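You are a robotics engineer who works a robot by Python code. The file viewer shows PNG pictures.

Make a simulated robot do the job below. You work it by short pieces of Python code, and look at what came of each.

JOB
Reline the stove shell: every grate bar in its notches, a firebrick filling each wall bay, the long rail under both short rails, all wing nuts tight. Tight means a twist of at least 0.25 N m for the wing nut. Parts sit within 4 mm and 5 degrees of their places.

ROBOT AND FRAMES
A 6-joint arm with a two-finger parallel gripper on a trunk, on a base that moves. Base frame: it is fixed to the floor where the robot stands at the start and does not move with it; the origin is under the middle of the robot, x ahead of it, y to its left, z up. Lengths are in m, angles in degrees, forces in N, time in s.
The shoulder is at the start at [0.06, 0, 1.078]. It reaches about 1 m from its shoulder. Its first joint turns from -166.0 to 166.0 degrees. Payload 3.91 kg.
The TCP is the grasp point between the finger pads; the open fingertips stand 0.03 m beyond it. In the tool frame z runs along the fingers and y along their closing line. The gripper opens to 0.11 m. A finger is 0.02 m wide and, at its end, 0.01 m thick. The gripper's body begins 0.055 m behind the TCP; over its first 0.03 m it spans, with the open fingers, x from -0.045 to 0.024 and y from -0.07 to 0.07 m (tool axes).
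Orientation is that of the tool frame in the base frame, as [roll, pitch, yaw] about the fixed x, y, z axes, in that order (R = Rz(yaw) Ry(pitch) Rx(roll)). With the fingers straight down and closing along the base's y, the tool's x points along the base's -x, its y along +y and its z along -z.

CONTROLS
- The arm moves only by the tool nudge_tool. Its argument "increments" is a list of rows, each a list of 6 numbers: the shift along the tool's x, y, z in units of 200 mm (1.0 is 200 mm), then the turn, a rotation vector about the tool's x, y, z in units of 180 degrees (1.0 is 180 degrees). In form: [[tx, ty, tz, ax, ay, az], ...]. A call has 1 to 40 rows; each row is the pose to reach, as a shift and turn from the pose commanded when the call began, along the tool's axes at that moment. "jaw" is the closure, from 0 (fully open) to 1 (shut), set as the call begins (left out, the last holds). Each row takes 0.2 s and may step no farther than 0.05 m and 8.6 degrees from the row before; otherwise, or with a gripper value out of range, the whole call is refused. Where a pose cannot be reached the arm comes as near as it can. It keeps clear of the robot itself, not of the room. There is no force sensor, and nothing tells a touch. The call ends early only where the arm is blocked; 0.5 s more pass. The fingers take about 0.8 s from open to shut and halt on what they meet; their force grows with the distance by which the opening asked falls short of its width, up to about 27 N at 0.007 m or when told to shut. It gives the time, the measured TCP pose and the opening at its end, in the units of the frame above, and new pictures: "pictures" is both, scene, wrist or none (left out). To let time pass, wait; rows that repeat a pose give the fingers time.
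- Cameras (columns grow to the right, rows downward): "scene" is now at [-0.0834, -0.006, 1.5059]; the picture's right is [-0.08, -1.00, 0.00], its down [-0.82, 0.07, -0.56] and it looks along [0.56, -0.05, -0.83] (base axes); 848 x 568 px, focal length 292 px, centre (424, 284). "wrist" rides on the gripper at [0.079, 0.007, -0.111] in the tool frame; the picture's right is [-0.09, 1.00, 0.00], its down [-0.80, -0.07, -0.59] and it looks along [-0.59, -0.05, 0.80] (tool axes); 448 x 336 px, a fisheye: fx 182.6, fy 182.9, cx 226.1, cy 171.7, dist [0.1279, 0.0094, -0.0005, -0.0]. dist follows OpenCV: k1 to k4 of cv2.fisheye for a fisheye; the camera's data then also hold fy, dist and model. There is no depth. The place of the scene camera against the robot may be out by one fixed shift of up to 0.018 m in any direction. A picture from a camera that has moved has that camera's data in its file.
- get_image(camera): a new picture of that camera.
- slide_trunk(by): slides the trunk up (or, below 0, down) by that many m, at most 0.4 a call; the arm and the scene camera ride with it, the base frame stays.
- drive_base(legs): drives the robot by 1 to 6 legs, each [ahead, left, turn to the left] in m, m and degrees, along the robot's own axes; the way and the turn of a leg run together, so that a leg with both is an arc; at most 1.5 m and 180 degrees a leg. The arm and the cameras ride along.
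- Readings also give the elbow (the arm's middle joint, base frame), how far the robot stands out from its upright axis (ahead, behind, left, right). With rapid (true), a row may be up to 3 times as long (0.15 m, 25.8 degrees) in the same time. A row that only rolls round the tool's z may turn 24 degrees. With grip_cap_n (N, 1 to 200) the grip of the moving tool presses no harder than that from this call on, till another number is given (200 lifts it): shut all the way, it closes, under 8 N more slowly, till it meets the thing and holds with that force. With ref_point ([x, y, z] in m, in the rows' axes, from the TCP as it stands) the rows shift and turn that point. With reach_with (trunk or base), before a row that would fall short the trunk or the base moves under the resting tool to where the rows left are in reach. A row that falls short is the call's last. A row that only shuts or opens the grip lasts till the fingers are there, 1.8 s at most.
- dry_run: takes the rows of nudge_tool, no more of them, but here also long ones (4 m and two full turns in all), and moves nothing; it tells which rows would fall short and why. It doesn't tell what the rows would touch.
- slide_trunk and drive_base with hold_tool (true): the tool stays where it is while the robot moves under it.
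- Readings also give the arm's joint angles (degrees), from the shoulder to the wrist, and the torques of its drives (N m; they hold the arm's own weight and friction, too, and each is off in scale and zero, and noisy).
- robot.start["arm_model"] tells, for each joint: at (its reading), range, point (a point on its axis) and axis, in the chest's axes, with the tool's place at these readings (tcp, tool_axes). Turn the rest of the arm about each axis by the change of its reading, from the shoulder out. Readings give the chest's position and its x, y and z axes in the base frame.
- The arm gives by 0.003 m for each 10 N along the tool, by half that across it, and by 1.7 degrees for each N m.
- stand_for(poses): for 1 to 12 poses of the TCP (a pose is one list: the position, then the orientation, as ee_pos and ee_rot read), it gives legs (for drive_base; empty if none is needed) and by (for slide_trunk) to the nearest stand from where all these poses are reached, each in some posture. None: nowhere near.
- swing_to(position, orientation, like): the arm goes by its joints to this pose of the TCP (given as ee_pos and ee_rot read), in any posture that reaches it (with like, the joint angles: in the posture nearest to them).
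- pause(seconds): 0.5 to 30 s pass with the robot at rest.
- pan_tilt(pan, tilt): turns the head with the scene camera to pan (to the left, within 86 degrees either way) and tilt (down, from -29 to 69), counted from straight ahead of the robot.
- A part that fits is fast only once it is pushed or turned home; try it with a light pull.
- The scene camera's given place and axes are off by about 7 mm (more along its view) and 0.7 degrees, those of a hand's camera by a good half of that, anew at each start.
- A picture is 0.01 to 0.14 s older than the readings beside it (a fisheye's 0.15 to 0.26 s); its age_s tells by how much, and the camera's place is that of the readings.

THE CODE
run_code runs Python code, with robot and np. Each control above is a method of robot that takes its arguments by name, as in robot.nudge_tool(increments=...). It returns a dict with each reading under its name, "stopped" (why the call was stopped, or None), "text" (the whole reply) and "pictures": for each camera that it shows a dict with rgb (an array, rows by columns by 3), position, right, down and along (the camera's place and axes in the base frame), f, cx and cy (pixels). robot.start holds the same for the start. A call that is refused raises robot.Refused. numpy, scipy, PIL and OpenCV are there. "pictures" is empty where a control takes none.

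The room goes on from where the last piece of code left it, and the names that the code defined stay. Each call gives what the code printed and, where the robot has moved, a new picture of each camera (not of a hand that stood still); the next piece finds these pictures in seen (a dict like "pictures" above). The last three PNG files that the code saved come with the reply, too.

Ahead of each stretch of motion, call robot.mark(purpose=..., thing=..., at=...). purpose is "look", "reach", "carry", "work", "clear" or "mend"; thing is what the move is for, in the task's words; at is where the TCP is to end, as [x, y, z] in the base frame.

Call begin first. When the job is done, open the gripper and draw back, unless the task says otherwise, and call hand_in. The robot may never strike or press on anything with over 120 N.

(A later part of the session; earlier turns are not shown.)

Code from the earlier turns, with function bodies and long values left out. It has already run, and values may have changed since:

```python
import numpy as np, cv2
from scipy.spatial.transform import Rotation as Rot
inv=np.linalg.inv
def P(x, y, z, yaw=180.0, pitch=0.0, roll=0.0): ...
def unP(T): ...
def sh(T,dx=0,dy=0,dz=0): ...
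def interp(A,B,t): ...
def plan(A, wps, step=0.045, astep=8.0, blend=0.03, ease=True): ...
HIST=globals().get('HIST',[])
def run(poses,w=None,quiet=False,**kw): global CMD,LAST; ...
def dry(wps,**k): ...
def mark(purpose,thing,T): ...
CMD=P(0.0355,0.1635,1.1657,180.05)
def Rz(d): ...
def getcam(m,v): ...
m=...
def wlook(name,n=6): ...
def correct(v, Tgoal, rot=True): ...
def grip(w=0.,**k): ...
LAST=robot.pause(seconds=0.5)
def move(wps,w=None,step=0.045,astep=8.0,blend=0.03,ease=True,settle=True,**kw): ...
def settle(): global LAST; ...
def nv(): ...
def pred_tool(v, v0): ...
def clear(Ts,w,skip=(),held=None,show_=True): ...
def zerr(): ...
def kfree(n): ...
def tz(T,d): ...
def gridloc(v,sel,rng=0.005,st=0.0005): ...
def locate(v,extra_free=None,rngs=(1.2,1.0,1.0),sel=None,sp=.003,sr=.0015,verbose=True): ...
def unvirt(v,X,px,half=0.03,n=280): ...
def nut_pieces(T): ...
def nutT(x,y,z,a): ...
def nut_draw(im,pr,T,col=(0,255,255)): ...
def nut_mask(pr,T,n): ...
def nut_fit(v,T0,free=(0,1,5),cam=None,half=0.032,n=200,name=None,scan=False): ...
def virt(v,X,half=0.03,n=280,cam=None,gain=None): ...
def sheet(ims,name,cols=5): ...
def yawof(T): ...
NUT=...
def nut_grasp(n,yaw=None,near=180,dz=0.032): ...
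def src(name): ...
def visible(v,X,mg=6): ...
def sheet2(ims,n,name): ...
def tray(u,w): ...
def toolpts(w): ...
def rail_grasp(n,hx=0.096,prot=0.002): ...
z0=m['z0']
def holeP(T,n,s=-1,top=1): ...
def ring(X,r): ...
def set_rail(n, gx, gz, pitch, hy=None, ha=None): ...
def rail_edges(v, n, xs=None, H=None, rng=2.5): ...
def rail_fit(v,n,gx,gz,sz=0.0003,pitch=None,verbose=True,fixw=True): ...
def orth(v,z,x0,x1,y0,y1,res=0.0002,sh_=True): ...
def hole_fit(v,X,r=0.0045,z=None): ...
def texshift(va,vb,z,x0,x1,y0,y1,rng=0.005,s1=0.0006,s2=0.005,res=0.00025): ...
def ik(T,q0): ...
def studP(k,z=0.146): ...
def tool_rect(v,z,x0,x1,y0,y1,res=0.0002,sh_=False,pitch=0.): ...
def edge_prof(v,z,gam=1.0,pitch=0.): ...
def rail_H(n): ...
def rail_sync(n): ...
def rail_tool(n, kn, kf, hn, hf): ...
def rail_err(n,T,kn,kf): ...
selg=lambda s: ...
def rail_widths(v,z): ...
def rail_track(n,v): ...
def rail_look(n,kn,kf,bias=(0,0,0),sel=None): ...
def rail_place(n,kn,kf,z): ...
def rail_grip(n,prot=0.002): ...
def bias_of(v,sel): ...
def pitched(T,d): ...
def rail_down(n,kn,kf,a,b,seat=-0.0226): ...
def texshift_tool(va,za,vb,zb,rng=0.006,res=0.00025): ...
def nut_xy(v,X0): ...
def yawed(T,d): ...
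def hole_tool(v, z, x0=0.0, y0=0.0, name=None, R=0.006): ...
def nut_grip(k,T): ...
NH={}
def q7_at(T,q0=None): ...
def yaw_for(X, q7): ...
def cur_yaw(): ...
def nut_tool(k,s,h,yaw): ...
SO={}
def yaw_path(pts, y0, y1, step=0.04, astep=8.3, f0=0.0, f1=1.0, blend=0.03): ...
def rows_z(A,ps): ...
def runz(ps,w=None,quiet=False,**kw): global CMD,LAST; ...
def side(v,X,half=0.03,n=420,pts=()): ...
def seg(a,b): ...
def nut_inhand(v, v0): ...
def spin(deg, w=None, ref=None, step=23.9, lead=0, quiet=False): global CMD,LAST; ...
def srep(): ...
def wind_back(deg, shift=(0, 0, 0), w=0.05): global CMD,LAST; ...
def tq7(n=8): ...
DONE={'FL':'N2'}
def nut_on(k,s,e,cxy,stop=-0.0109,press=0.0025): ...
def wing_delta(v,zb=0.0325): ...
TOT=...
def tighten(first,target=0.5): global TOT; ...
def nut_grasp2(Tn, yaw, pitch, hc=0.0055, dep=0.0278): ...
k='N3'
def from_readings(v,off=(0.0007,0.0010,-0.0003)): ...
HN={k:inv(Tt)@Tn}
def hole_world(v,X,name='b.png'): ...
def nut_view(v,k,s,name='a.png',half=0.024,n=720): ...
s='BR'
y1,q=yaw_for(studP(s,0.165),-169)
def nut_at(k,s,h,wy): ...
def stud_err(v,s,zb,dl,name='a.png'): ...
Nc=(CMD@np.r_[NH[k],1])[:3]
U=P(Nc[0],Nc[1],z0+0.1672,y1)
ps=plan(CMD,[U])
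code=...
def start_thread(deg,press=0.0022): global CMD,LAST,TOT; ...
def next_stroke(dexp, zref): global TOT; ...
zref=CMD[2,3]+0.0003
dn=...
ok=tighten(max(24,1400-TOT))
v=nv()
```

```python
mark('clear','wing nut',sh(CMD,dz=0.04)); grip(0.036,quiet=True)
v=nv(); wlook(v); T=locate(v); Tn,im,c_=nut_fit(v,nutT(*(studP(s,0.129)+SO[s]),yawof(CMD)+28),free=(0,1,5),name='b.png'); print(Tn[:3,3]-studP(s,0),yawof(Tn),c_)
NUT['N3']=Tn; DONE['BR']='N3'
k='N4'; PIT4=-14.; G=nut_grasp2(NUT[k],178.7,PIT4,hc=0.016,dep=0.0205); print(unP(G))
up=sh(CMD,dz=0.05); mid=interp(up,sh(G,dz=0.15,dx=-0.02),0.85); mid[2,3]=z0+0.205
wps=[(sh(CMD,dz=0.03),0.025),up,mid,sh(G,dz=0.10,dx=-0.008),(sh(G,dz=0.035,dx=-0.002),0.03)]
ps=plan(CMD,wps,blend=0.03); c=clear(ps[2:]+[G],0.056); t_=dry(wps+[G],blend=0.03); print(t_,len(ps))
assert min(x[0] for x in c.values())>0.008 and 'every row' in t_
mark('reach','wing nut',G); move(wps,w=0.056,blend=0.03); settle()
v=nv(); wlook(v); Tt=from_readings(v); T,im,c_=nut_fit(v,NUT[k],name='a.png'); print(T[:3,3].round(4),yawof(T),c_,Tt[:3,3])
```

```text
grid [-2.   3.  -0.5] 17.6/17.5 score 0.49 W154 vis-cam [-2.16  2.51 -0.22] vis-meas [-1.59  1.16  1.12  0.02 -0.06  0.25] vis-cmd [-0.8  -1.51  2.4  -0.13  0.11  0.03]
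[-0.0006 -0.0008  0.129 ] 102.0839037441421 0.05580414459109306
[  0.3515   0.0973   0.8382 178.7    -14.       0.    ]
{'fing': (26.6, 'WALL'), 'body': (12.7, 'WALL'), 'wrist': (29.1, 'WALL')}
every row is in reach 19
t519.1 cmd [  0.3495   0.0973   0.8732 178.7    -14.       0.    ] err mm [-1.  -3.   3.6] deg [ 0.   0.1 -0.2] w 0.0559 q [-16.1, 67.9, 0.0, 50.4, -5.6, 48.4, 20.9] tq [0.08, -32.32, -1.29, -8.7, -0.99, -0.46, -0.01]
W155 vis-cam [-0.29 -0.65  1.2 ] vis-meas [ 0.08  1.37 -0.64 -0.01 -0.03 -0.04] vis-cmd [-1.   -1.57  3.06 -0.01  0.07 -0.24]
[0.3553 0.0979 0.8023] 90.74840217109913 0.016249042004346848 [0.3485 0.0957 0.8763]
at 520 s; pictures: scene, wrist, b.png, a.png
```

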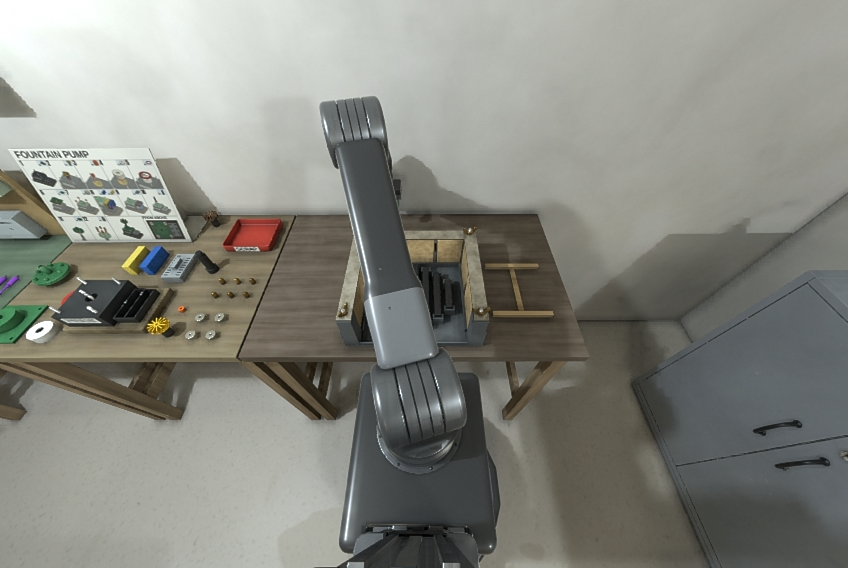

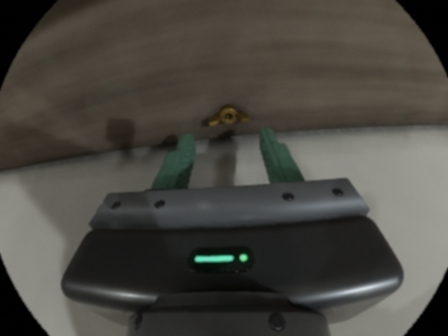

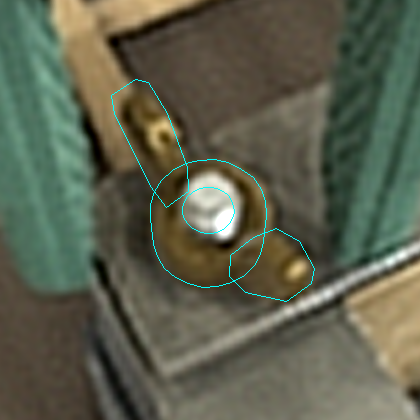

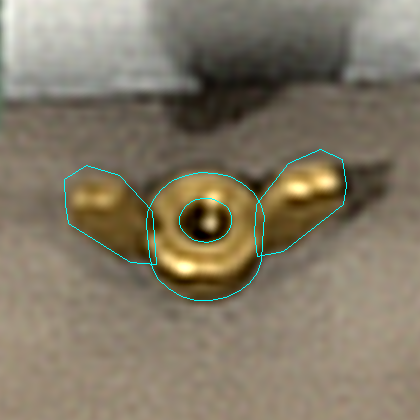

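```python
NUT[k]=T
G=nut_grasp2(T,180.4,PIT4,hc=0.016,dep=0.0205); C=correct(v,G,rot=False); C[1,3]=CMD[1,3]+(C[1,3]-CMD[1,3])*0.7; clear([C],0.056)
move([(C,0.022)]); grip(0); settle()
v0=v; v=nv(); wlook(v); Tt=from_readings(v); Tp=pred_tool(v,v0); print(Tt[:3,3],Tp[:3,3])
Tn,im,c_=nut_fit(v,T,free=(0,1,5),name='a.png'); print(Tn[:3,3].round(4),yawof(Tn),c_)
T5,im,c_=nut_fit(v,Tn,free=(0,1,2,3,5)); print(T5[:3,3].round(4),T5[:3,2].round(3),c_)
hw=hole_world(v,Tn[:3,3]+[0,0,0.009]); print(hw)
```

```text
{'body': (13.9, 'WALL'), 'wrist': (29.4, 'WALL'), 'fing': (27.5, 'WALL')}
t520.6 cmd [  0.3513   0.0988   0.8352 180.4    -14.       0.    ] err mm [-0.3 -0.2 -0.3] deg [-0.29 -0.   -0.17] w 0.0559 q [-16.3, 71.7, 0.0, 49.6, -5.7, 45.2, 19.4] tq [0.33, -31.73, -1.22, -8.66, -1.14, -0.5, 0.06]
t521.9 cmd [  0.3513   0.0988   0.8352 180.4    -14.       0.    ] err mm [-0.4 -1.9  0.8] deg [ 0.19  0.2  -0.15] w 0.0404 q [-16.1, 71.8, 0.0, 49.3, -5.0, 45.5, 18.9] tq [-0.58, -32.38, -1.37, -8.15, -1.1, -0.4, 0.05]
W156 vis-cam [-0.14  0.79  0.02] vis-meas [ 0.09  0.84  0.11 -0.02 -0.08 -0.  ] vis-cmd [-0.3  -0.97  0.96  0.18  0.12 -0.15]
[0.351  0.0978 0.8361] [0.351  0.0979 0.8361]
[0.3565 0.0977 0.8023] 93.41391798646458 0.024799112230539322
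[0.356  0.0978 0.8039] [-0.095 -0.005  0.995] 0.024042287841439247
[0.3556 0.0988]
at 522 s; pictures: scene, wrist, a.png, b.png
```

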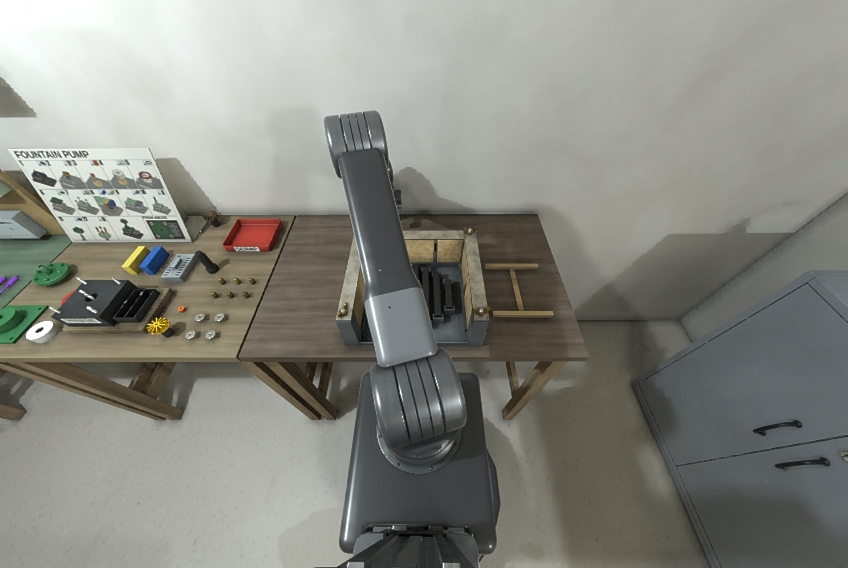

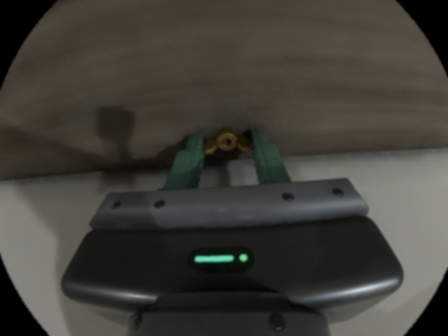

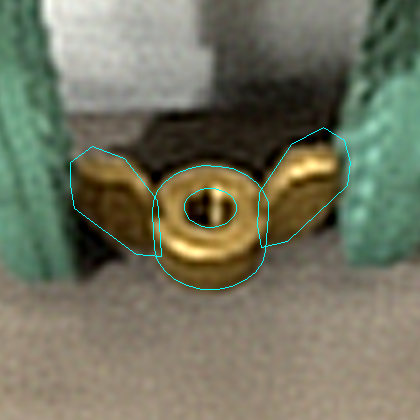

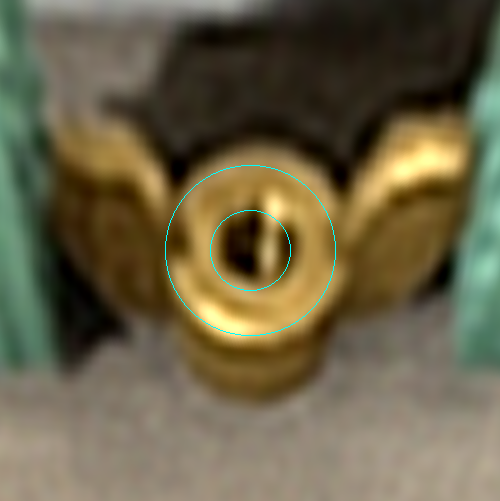

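```python
s='BL'; Tn=nutT(0.3566,0.0978,z0,91.5); HN[k]=inv(Tt)@Tn; NH[k]=HN[k][:3,3].copy(); print(NH[k]); VG=v
y1,q=yaw_for(studP(s,0.165),-169); print(y1,q)
wy=(y1-22.5)%180; print('wings',wy)
Hh=nut_at(k,s,0.024,wy); print(unP(Hh))
up=sh(CMD,dz=0.10,dx=-0.02); mid=interp(up,sh(Hh,dz=0.02),0.45); mid[2,3]=Hh[2,3]+0.012
wps=[(sh(CMD,dz=0.03,dx=-0.003),0.025),up,mid,sh(Hh,dz=0.016),(Hh,0.016)]
ps=plan(CMD,wps,blend=0.025); c=clear(ps,0.041); t_=dry(wps,blend=0.025); print(t_,len(ps))
assert min(x[0] for x in c.values())>0.008 and 'every row' in t_ and 200<unP(Hh)[3]<300
mark('carry','wing nut',nut_at(k,s,-0.011,wy)); move(wps,blend=0.025); settle()
v=nv(); wlook(v); T=locate(v); e=nut_view(v,k,s,half=0.028); print(nut_inhand(v,VG))
T5,im,c_=nut_fit(v,T@HN[k],free=(0,1,5),name='b.png'); print((T5[:3,3]-(T@HN[k])[:3,3]).round(4),yawof(T5),c_)
```

```text
[ 0.0027 -0.0001  0.0342]
375.5143414420534 [-26.5567  45.1129   0.      79.3091   0.0014  55.5742  26.5143]
wings 173.01434144205342
[  0.1394   0.1466   1.0056 261.7159 -13.8834  -0.1817]
{'body': (15.2, 'WALL'), 'wrist': (30.7, 'WALL'), 'fing': (28.0, 'stud')}
every row is in reach 15
t525.8 cmd [  0.1394   0.1466   1.0056 261.7159 -13.8834  -0.1817] err mm [-0.6 -2.4  2. ] deg [ 0.12  0.   -0.01] w 0.0404 q [-21.0, 39.1, 0.0, 80.6, 15.1, 54.5, -69.1] tq [-0.6, -22.59, -1.29, -9.09, -0.79, -0.25, 0.01]
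grid [-0.   1.5 -0. ] 18.5/18.3 score 0.58 W157 vis-cam [-0.06  1.83  0.02] vis-meas [ 0.49  1.15 -1.87 -0.12  0.03  0.12] vis-cmd [ 0.16 -0.9   0.22 -0.1   0.04  0.11]
nut-stud mm [ 0.13 -0.96 24.21]
(np.float64(-0.2), np.float64(-0.4), 0.87)
[ 0.0005 -0.0004  0.    ] 175.27426604752702 0.015525322407484055
at 526 s; pictures: scene, wrist, a.png, b.png
```

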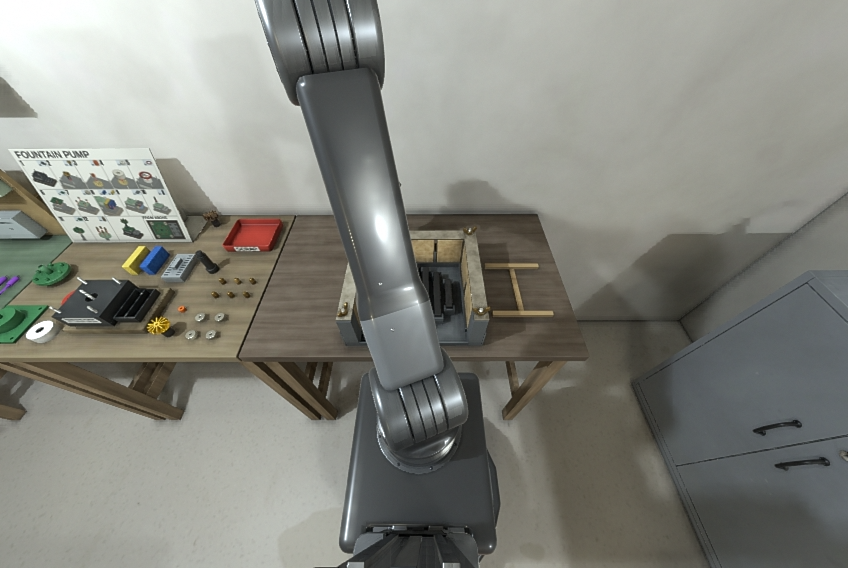

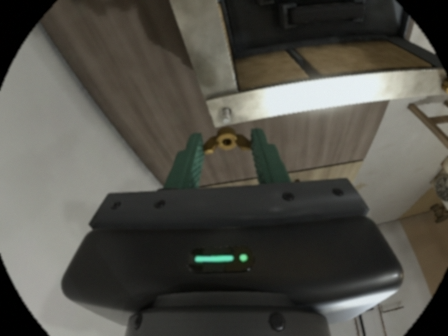

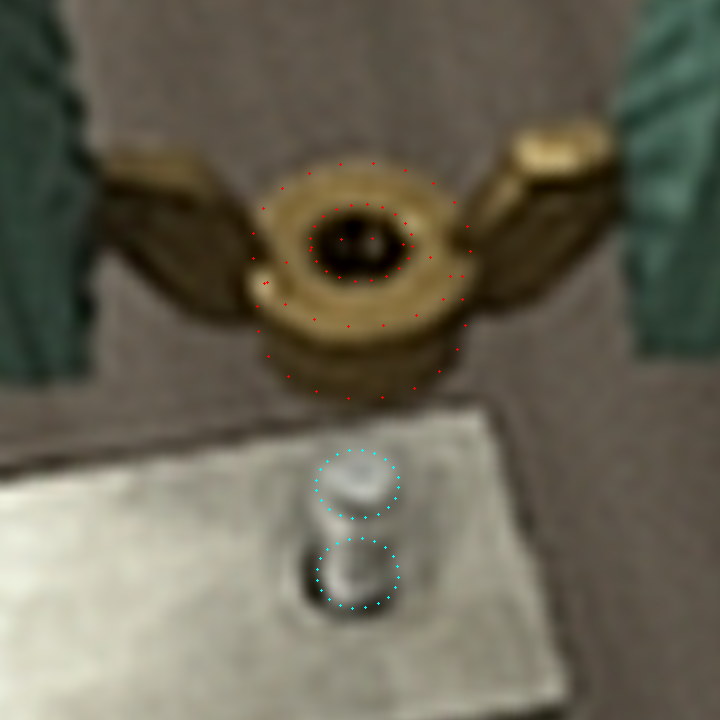

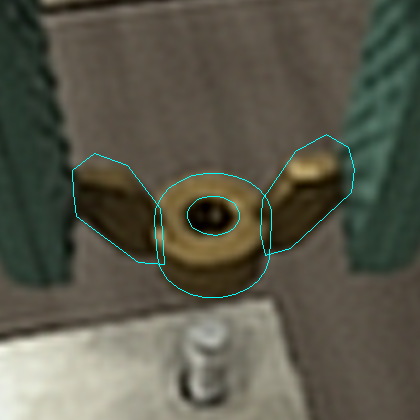

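```python
SO[s]=np.zeros(3)
run([sh(CMD,0,0.0003,-0.006),sh(CMD,0,0.0006,-0.014),sh(CMD,0,0.0006,-0.019),sh(CMD,0,0.0006,0.0025-e[2])]); settle()
v=nv(); wlook(v); T=locate(v); e=nut_view(v,k,s,half=0.028)
```

```text
t527.4 cmd [  0.1394   0.1472   0.9839 261.7159 -13.8834  -0.1817] err mm [-0.1 -1.8  2.5] deg [ 0.02  0.02 -0.01] w 0.0404 q [-21.1, 40.9, 0.0, 81.2, 15.5, 52.1, -69.7] tq [0.34, -23.22, -1.06, -8.04, -0.69, -0.27, -0.09]
grid [ 0.5 -0.  -1.5] 17.7/17.3 score 0.58 W158 vis-cam [ 0.26  0.29 -1.56] vis-meas [ 0.62  0.67  0.28  0.01 -0.08  0.1 ] vis-cmd [ 0.35 -1.28  2.87  0.03 -0.07  0.09]
nut-stud mm [ 0.38 -0.66  5.17]
at 528 s; pictures: scene, wrist, a.png
```

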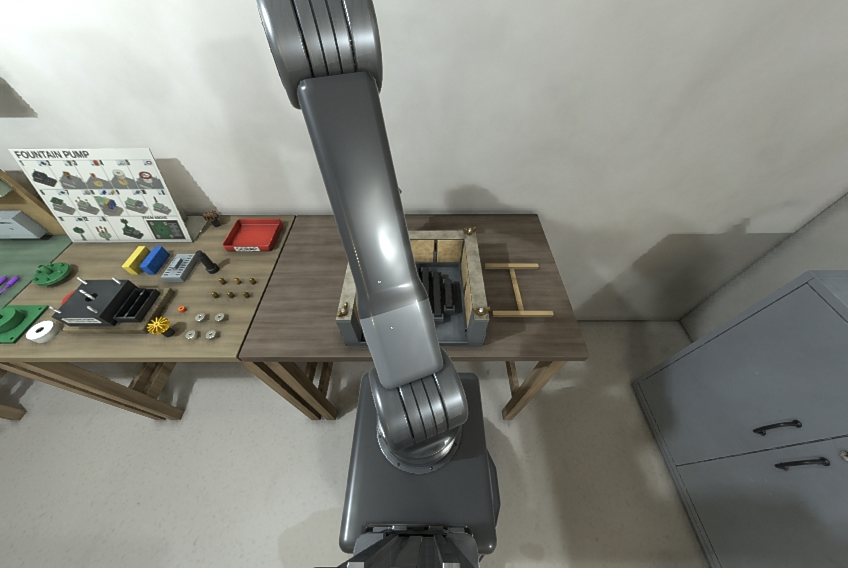

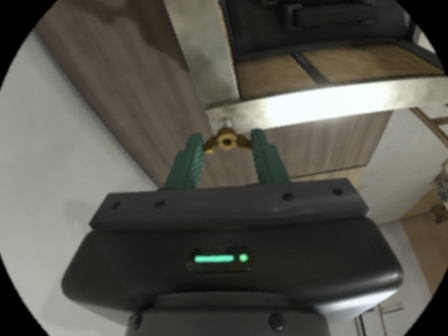

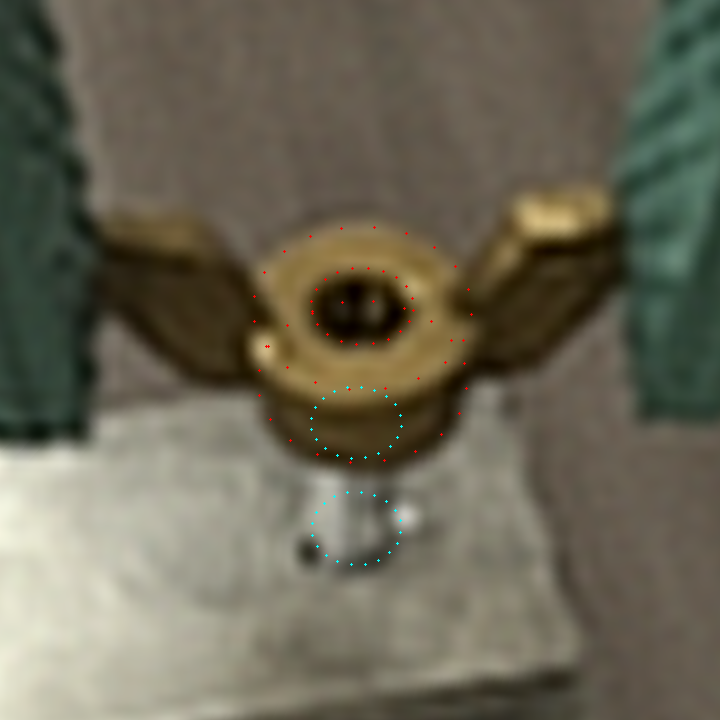

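```python
mark('work','wing nut',nut_at(k,s,-0.0165,wy))
ok=nut_on(k,s,e,(-0.0002,0.0004),stop=-0.010,press=0.0008); settle(); srep()
v=nv(); wlook(v); T=locate(v); e=nut_view(v,k,s,half=0.028); print(ok,nut_inhand(v,'W158'))
```

```text
t528.9 cmd [  0.1392   0.1476   0.9742 261.7159 -13.8834  -0.1817] err mm [ 0.2 -2.5  6.9] deg [ 0.1  -0.1  -0.04] w 0.0404 q [-20.9, 41.5, 0.0, 81.4, 15.8, 51.3, -70.2] tq [-0.78, -17.96, -1.04, -5.95, -0.25, -0.41, -0.02]
lag 3.1 6.9
t529.9 q7 -70.2 tq7 0.02 yaw lag -0.0 z 175.1 (lag 3.1) xy err -0.1 -2.0 w 0.0404 tq [-0.39, -24.33, -1.16, -7.98, -0.85, -0.27]
grid [0.5 2.  2.5] 16.3/16.0 score 0.65 W159 vis-cam [1.25 1.35 4.3 ] vis-meas [ 1.52 -0.93  3.09 -0.11 -0.08  0.04] vis-cmd [ 1.42 -2.97  6.65 -0.08  0.03  0.05]
nut-stud mm [ 1.2  -2.01 -0.73]
False (np.float64(0.0), np.float64(0.8), 0.99)
at 530 s; pictures: scene, wrist, a.png
```

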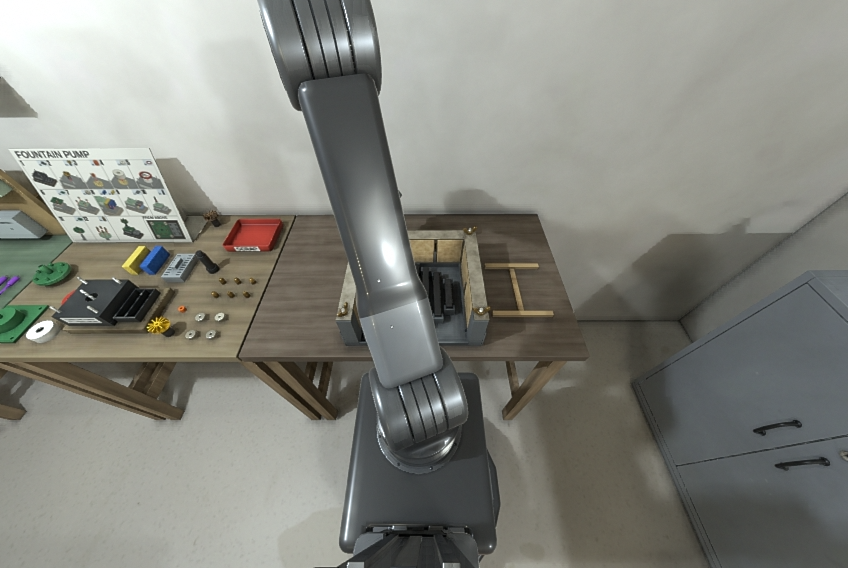

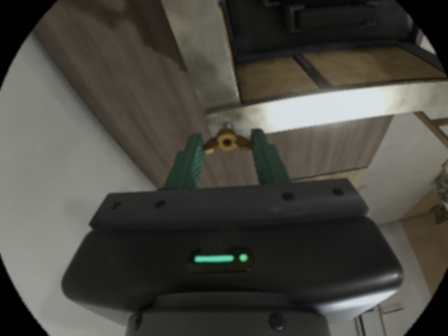

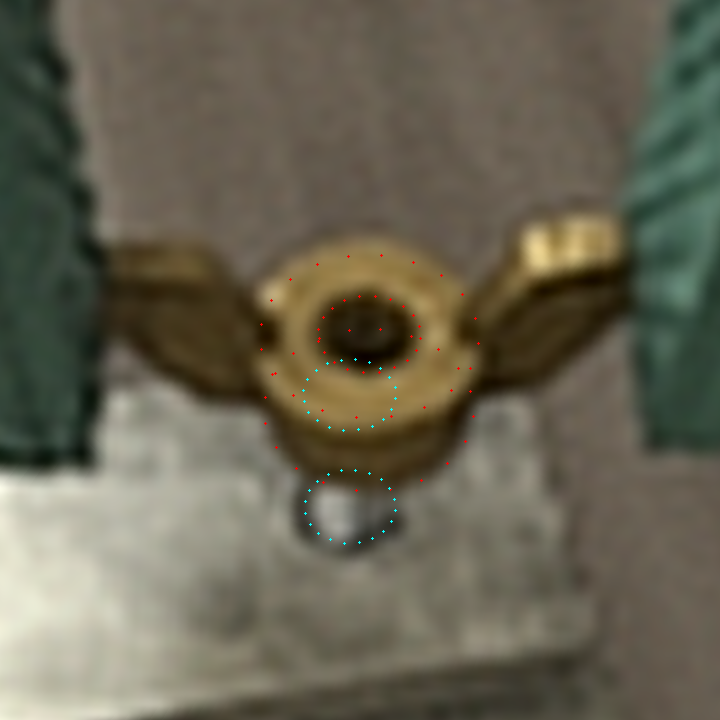

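```python
v=nv(); wlook(v); T=locate(v); e=nut_view(v,k,s,half=0.028); print(nut_inhand(v,'W158'))
T5,im,c_=nut_fit(v,T@HN[k],free=(0,1,3,5),name='b.png'); print((T5[:3,3]-(T@HN[k])[:3,3]).round(4),T5[:3,2].round(3),yawof(T5),c_)
```

```text
grid [0.5 2.  2.5] 16.4/16.1 score 0.65 W160 vis-cam [1.26 1.36 4.27] vis-meas [ 1.53 -0.92  3.06 -0.11 -0.07  0.03] vis-cmd [ 1.44 -2.96  6.62 -0.08  0.04  0.05]
nut-stud mm [ 1.21 -2.01 -0.76]
(np.float64(0.0), np.float64(0.8), 0.99)
[0.0007 0.0027 0.    ] [-0.029 -0.248  0.968] 173.42435195051235 0.014601177535951138
at 530 s; pictures: a.png, b.png
```

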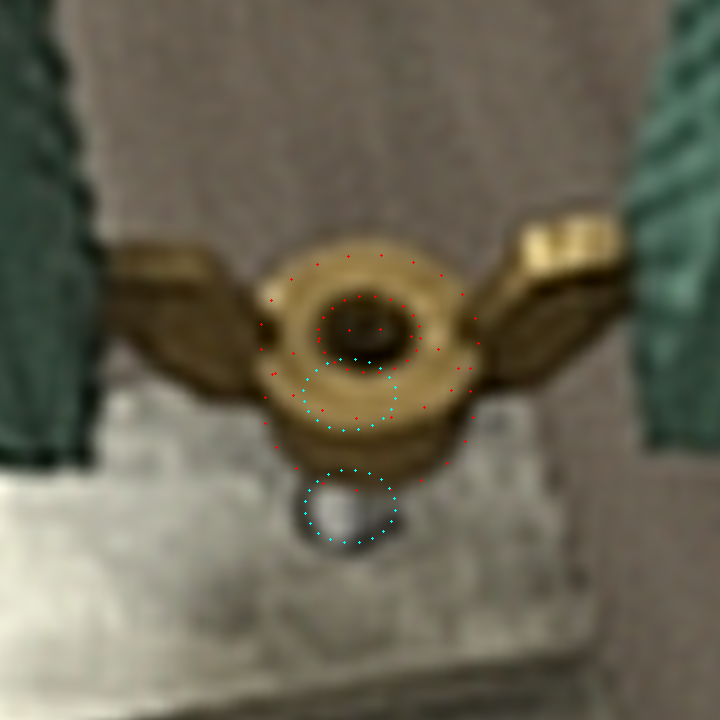

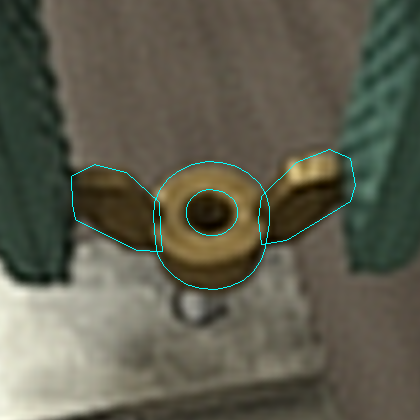

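```python
settle(); srep()
v=nv(); wlook(v); T=locate(v); e=nut_view(v,k,s,half=0.028); print(nut_inhand(v,'W158'))
T5,im,c_=nut_fit(v,T@HN[k],free=(0,1,3,5),name='b.png'); print((T5[:3,3]-(T@HN[k])[:3,3]).round(4),T5[:3,2].round(3),yawof(T5),c_)
```

```text
t530.4 q7 -70.1 tq7 -0.07 yaw lag 0.1 z 173.7 (lag 1.8) xy err -0.1 -2.9 w 0.0404 tq [-0.06, -24.14, -1.22, -8.5, -0.7, -0.29]
grid [-0.5  1.5 -1.5] 17.1/16.1 score 0.63 W161 vis-cam [-0.1   1.24 -1.33] vis-meas [ 1.14  0.67  0.97  0.07  0.1  -0.08] vis-cmd [ 1.05 -2.19  2.33 -0.02  0.03 -0.02]
nut-stud mm [ 0.84 -1.2  -5.05]
(np.float64(0.2), np.float64(1.2), 0.92)
[0.0006 0.0029 0.    ] [-0.032 -0.266  0.963] 173.07491884401986 0.009995680302381516
at 530 s; pictures: scene, wrist, a.png, b.png
```

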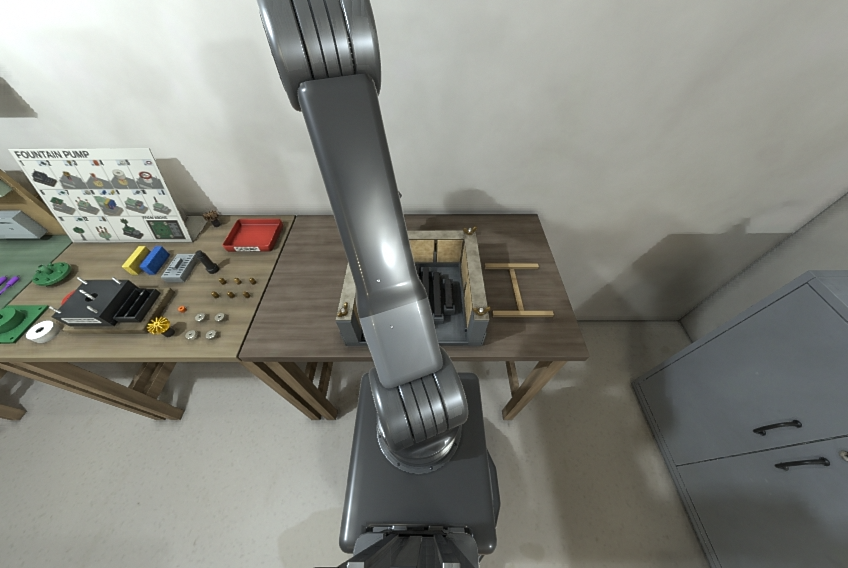

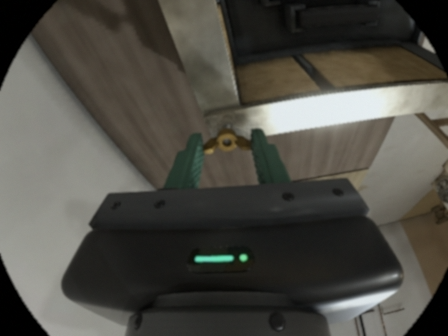

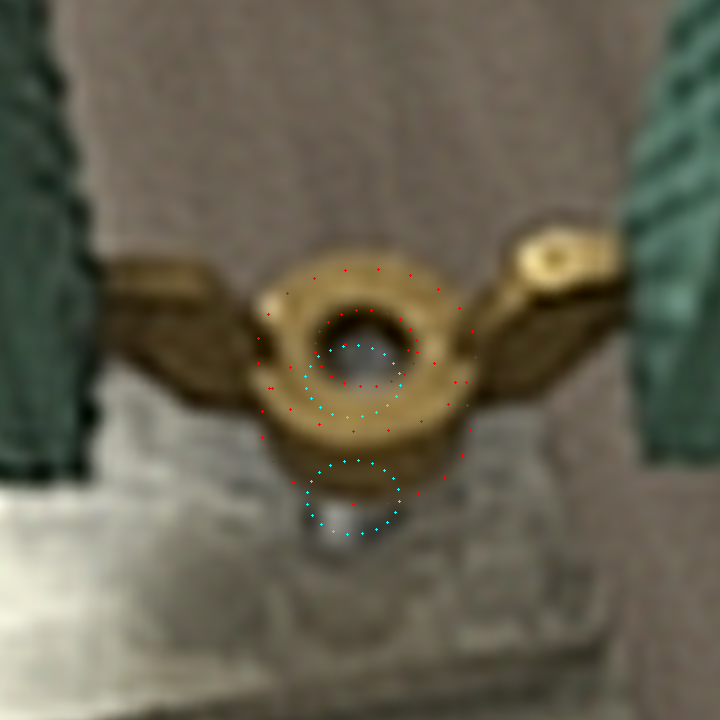

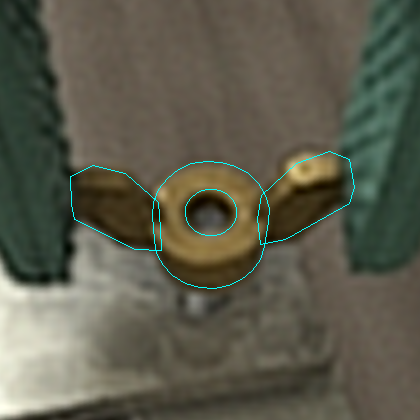

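```python
run([sh(CMD,-0.0002,0.001,-0.0003),sh(CMD,-0.0004,0.002,-0.001)]); settle(); srep()
v=nv(); wlook(v); T=locate(v); e=nut_view(v,k,s,half=0.028); print(nut_inhand(v,'W158'))
```

```text
t530.9 cmd [  0.1388   0.1496   0.9732 261.7159 -13.8834  -0.1817] err mm [-0.2 -3.1  3.2] deg [-0.28  0.06 -0.01] w 0.0404 q [-21.3, 41.9, 0.0, 81.6, 15.6, 50.7, -69.8] tq [-1.61, -23.29, -1.05, -8.3, -0.33, -0.47, 0.01]
t531.4 q7 -69.8 tq7 0.02 yaw lag 0.1 z 173.7 (lag 2.7) xy err -0.3 -3.0 w 0.0404 tq [-1.41, -22.99, -1.54, -8.33, -0.26, -0.38]
grid [ 0.5  1.5 -1. ] 16.7/16.5 score 0.59 W162 vis-cam [ 0.85  1.06 -0.24] vis-meas [ 1.15  0.01 -0.16  0.13 -0.08 -0.09] vis-cmd [ 0.88 -2.96  2.91 -0.15 -0.03 -0.  ]
nut-stud mm [ 0.3  -0.05 -5.48]
(np.float64(0.2), np.float64(1.2), 0.93)
at 531 s; pictures: scene, wrist, a.png
```

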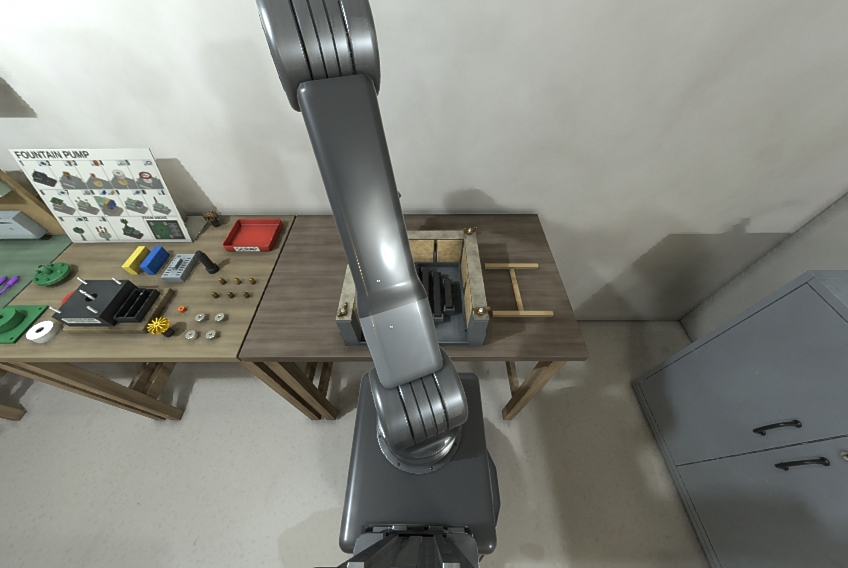

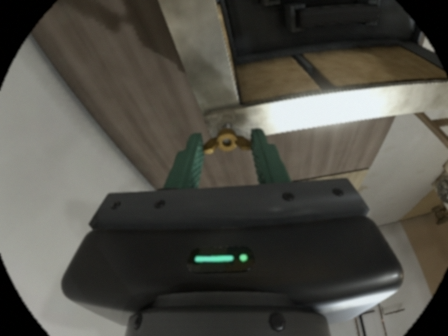

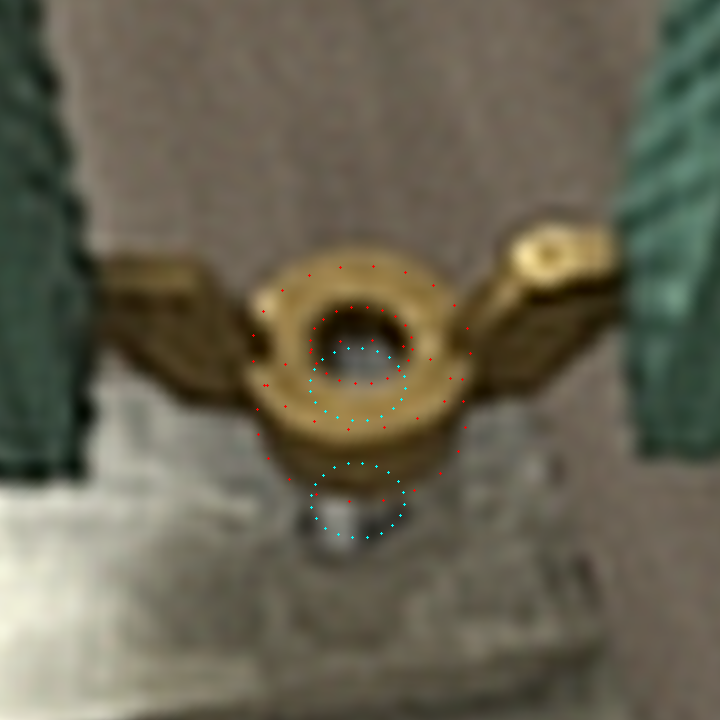

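```python
mark('mend','wing nut',sh(CMD,dz=-0.005,dy=0.005))
piv=(CMD@np.r_[NH[k],1])[:3]+[0.0003,0.0022,0.002]; ax=CMD[:3,1].copy(); ax[2]=0; ax/=np.linalg.norm(ax)
def about(T,p,ax,deg):
    R=Rot.from_rotvec(ax*deg,degrees=True).as_matrix(); G=np.eye(4); G[:3,:3]=R@T[:3,:3]; G[:3,3]=p+R@(T[:3,3]-p); return G
C0=CMD.copy(); ps=[sh(about(C0,piv,ax,d),0,-0.0008*min(1,d/4),0) for d in(2,4.5,7,9)]; print(unP(ps[-1]))
run(ps); settle(); srep()
# the nut's base in the hand after its slip
NH[k]=(inv(C0)@np.r_[piv-[0,0,0.002],1])[:3]
v=nv(); wlook(v); T=locate(v); e=nut_view(v,k,s,half=0.028); print(nut_inhand(v,'W158'))
```

```text
[  0.1395   0.1539   0.9741 261.717   -4.8834  -0.1748]
t532.6 cmd [  0.1395   0.1539   0.9741 261.717   -4.8834  -0.1748] err mm [ 0.1 -2.7  1. ] deg [-0.36  0.18 -0.01] w 0.0404 q [-25.1, 43.3, 0.0, 80.0, 4.8, 54.4, -59.5] tq [-1.64, -24.13, -1.04, -8.75, -0.56, -0.36, -0.07]
t533.1 q7 -59.5 tq7 0.01 yaw lag -0.0 z 173.0 (lag 1.3) xy err 0.1 -2.7 w 0.0404 tq [-1.06, -24.93, -1.41, -8.5, -0.55, -0.39]
grid [ 0.5  0.5 -0.5] 17.8/17.1 score 0.57 W163 vis-cam [ 0.48  0.45 -0.55] vis-meas [ 0.15  1.02 -0.6  -0.01 -0.03  0.03] vis-cmd [ 0.22 -1.7   0.43 -0.39  0.05  0.01]
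nut-stud mm [-0.16  2.16 -7.94]
(np.float64(0.2), np.float64(1.2), 0.88)
at 533 s; pictures: scene, wrist, a.png
```

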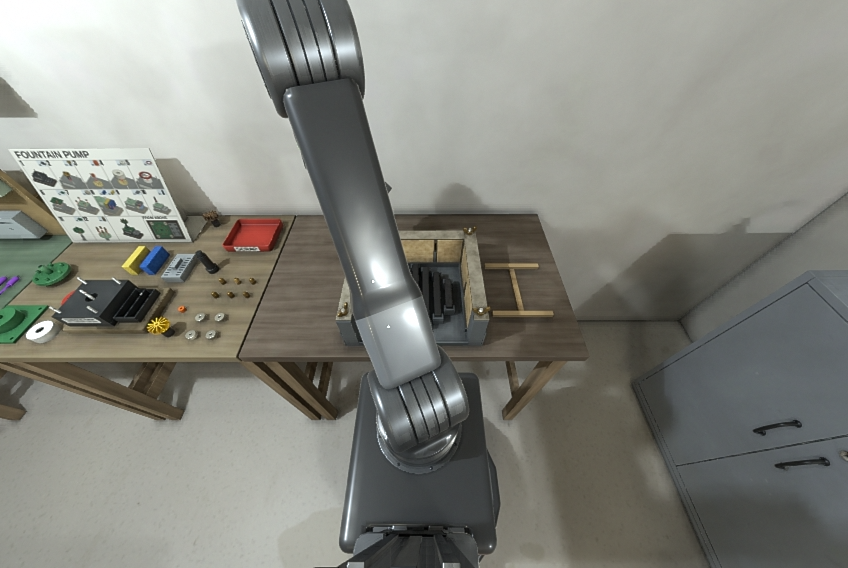

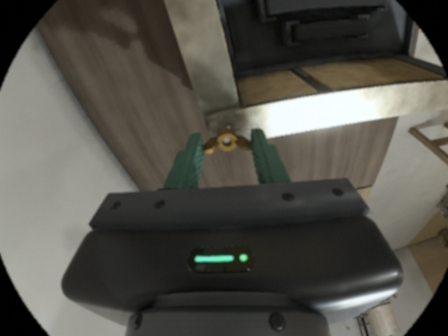

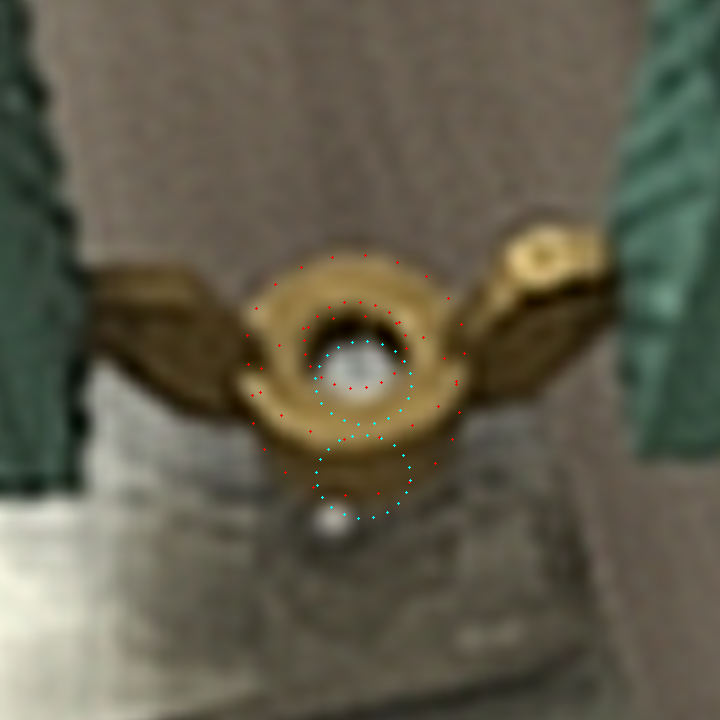

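```python
mark('work','wing nut',sh(CMD,dz=-0.009))
run([sh(CMD,0,-0.0006,-0.001),sh(CMD,0,-0.0007,-0.0025),sh(CMD,0,-0.0007,-0.004)]); settle(); srep()
v=nv(); wlook(v); T=locate(v); e=nut_view(v,k,s,half=0.028); print(nut_inhand(v,'W163'))
```

```text
t533.9 cmd [  0.1395   0.1532   0.9701 261.717   -4.8834  -0.1748] err mm [ 0.5 -1.5  2.8] deg [-0.28  0.07  0.19] w 0.0404 q [-25.0, 43.6, 0.0, 80.2, 4.8, 54.0, -59.6] tq [-1.51, -23.76, -1.15, -7.77, -0.28, -0.55, -0.09]
t534.4 q7 -59.7 tq7 -0.03 yaw lag 0.2 z 170.5 (lag 2.8) xy err 0.5 -1.5 w 0.0404 tq [-0.94, -23.19, -1.26, -8.58, -0.43, -0.44]
grid [ 1.5  0.5 -2.5] 17.4/16.3 score 0.55 W164 vis-cam [ 1.27  0.66 -2.93] vis-meas [-0.12  0.64 -2.2  -0.08  0.05 -0.08] vis-cmd [ 0.37 -0.87  0.63 -0.36  0.11  0.11]
nut-stud mm [ -0.05   2.31 -11.73]
(np.float64(0.0), np.float64(-0.4), 0.95)
at 534 s; pictures: scene, wrist, a.png
```

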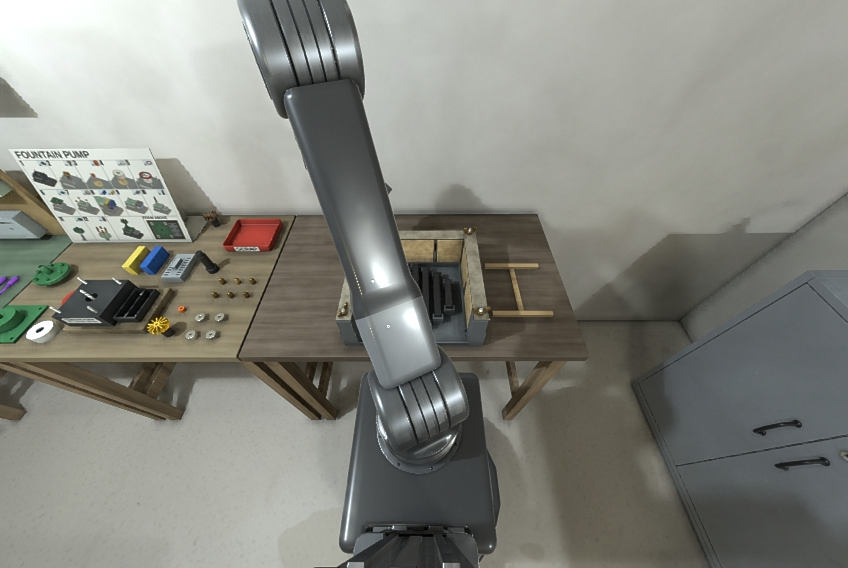

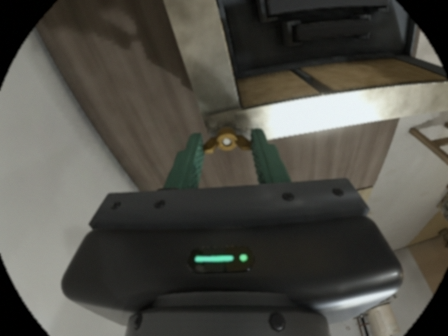

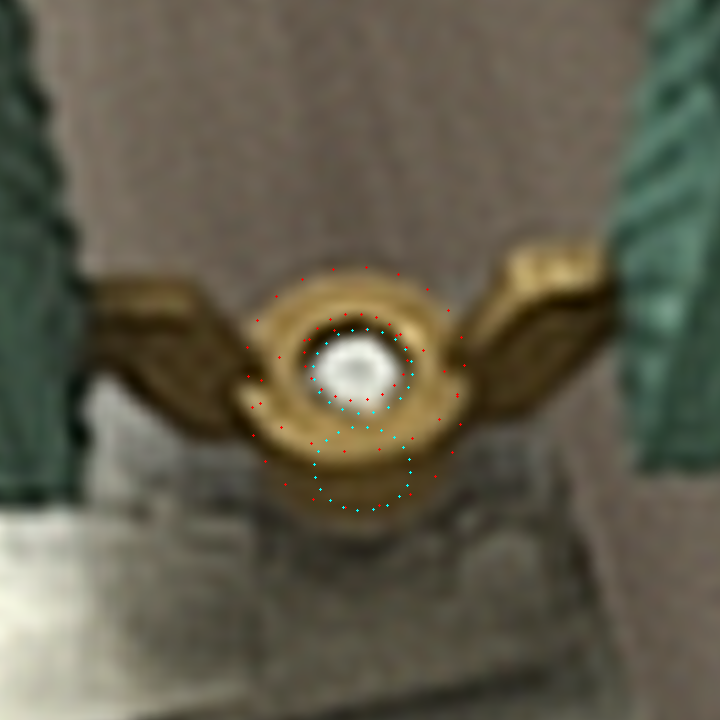

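```python
S=studP(s,0); U=P(S[0]-0.0003,S[1]+0.001,z0+0.1662,y1); mark('reach','wing nut',U)
grip(0.055,quiet=True); ps=plan(CMD,[U],astep=8.4); clear(ps,0.055); print(len(ps)); run(ps); settle(); srep()
v=nv(); wlook(v); T=locate(v); d=stud_err(v,s,0.1345,-22.5); print(wing_delta(v))
```

```text
{'fing': (7.3, 'R3')}
15
t538.6 cmd [ 0.14    0.1532  0.9685 15.5143 -0.      0.    ] err mm [-1.3 -2.   1.6] deg [ 0.1   0.03 -0.11] w 0.0544 q [-26.4, 44.4, 0.0, 79.8, 0.0, 55.7, -169.0] tq [0.09, -24.83, -1.37, -7.97, -1.06, -0.27, 0.0]
t539.1 q7 -169.0 tq7 0.07 yaw lag -0.1 z 168.2 (lag 2.0) xy err -1.3 -2.3 w 0.0544 tq [-0.12, -24.3, -1.19, -8.46, -0.94, -0.18]
grid [-1.   1.5  1. ] 18.2/17.9 score 0.58 W165 vis-cam [-0.91  1.3   0.65] vis-meas [ 1.16 -0.86  1.3  -0.08 -0.15 -0.01] vis-cmd [-0.18 -3.17  3.18 -0.01 -0.02 -0.12]
nut from tool [ -0.1   2.  -34.9] in tool [ 0.4 -2.  34.9] delta -22.0 0.035
(-18.0, 0.2)
at 539 s; pictures: scene, wrist, a.png
```

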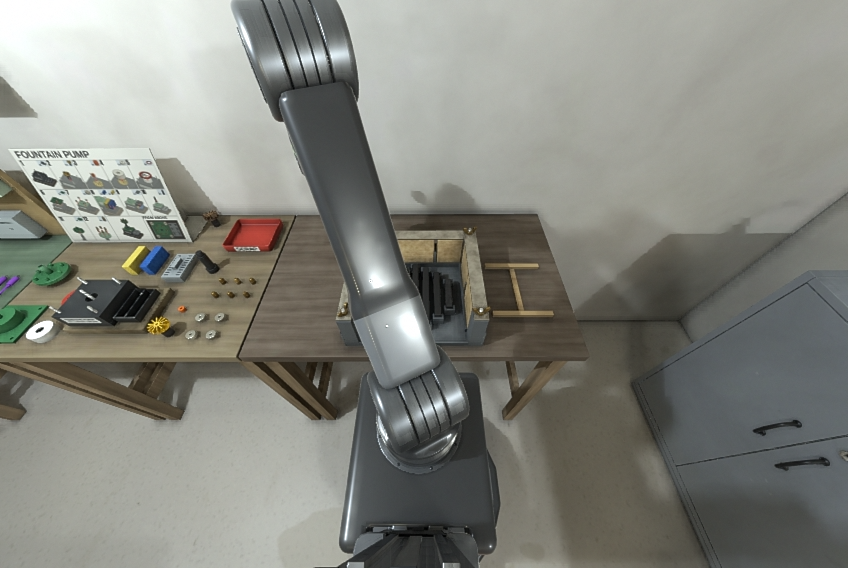

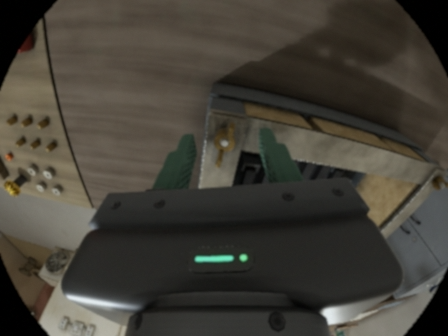

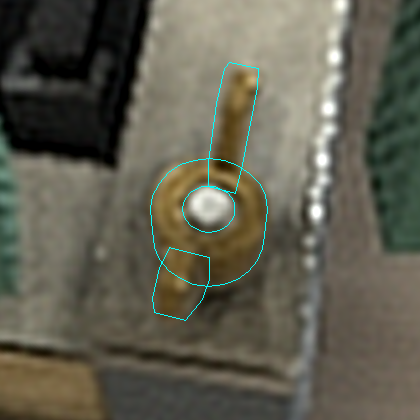

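```python
mark('work','wing nut',sh(CMD,dy=0.0014,dz=-0.005))
run([sh(CMD,dy=0.0014,dz=-0.0005)],w=0.03,quiet=True); zref=CMD[2,3]+0.0003
start_thread(337)
dn=next_stroke(-22,zref); settle()
v=nv(); wlook(v); print(wing_delta(v)); T=locate(v); NH[k]=np.array([0,0,0.0335]); e=nut_view(v,k,s)
```

```text
t543.8 q7 167.9 tq7 0.10 yaw lag 0.1 z 165.7 (lag 2.2) xy err 0.7 -2.3 w 0.0159 tq [-1.14, -23.16, -0.97, -8.29, -0.55, -0.33]
wings -21.0 turned 336.0 back 337.4 -> 1.6000000000000227
rows 16 t547.9 q7 -169.4 tq7 0.02 yaw lag -0.0 z 166.5 (lag 1.8) xy err -1.5 -1.5 w 0.0499 tq [-0.16, -24.17, -1.36, -7.77, -1.1, -0.14]
t552.1 q7 168.2 tq7 -0.05 yaw lag -0.0 z 165.6 (lag 0.9) xy err -1.8 -3.2 w 0.0170 tq [-1.26, -26.2, -1.41, -9.41, -0.88, -0.49]
(2.0, 0.28)
grid [-0.5  1.5 -0. ] 15.9/15.4 score 0.62 W167 vis-cam [-0.75  1.1  -2.05] vis-meas [ 1.17  0.47 -1.82 -0.06 -0.01  0.04] vis-cmd [-0.66 -2.71 -0.94 -0.31  0.3   0.03]
nut-stud mm [ -1.14  -0.49 -15.24]
at 553 s; pictures: scene, wrist, a.png
```

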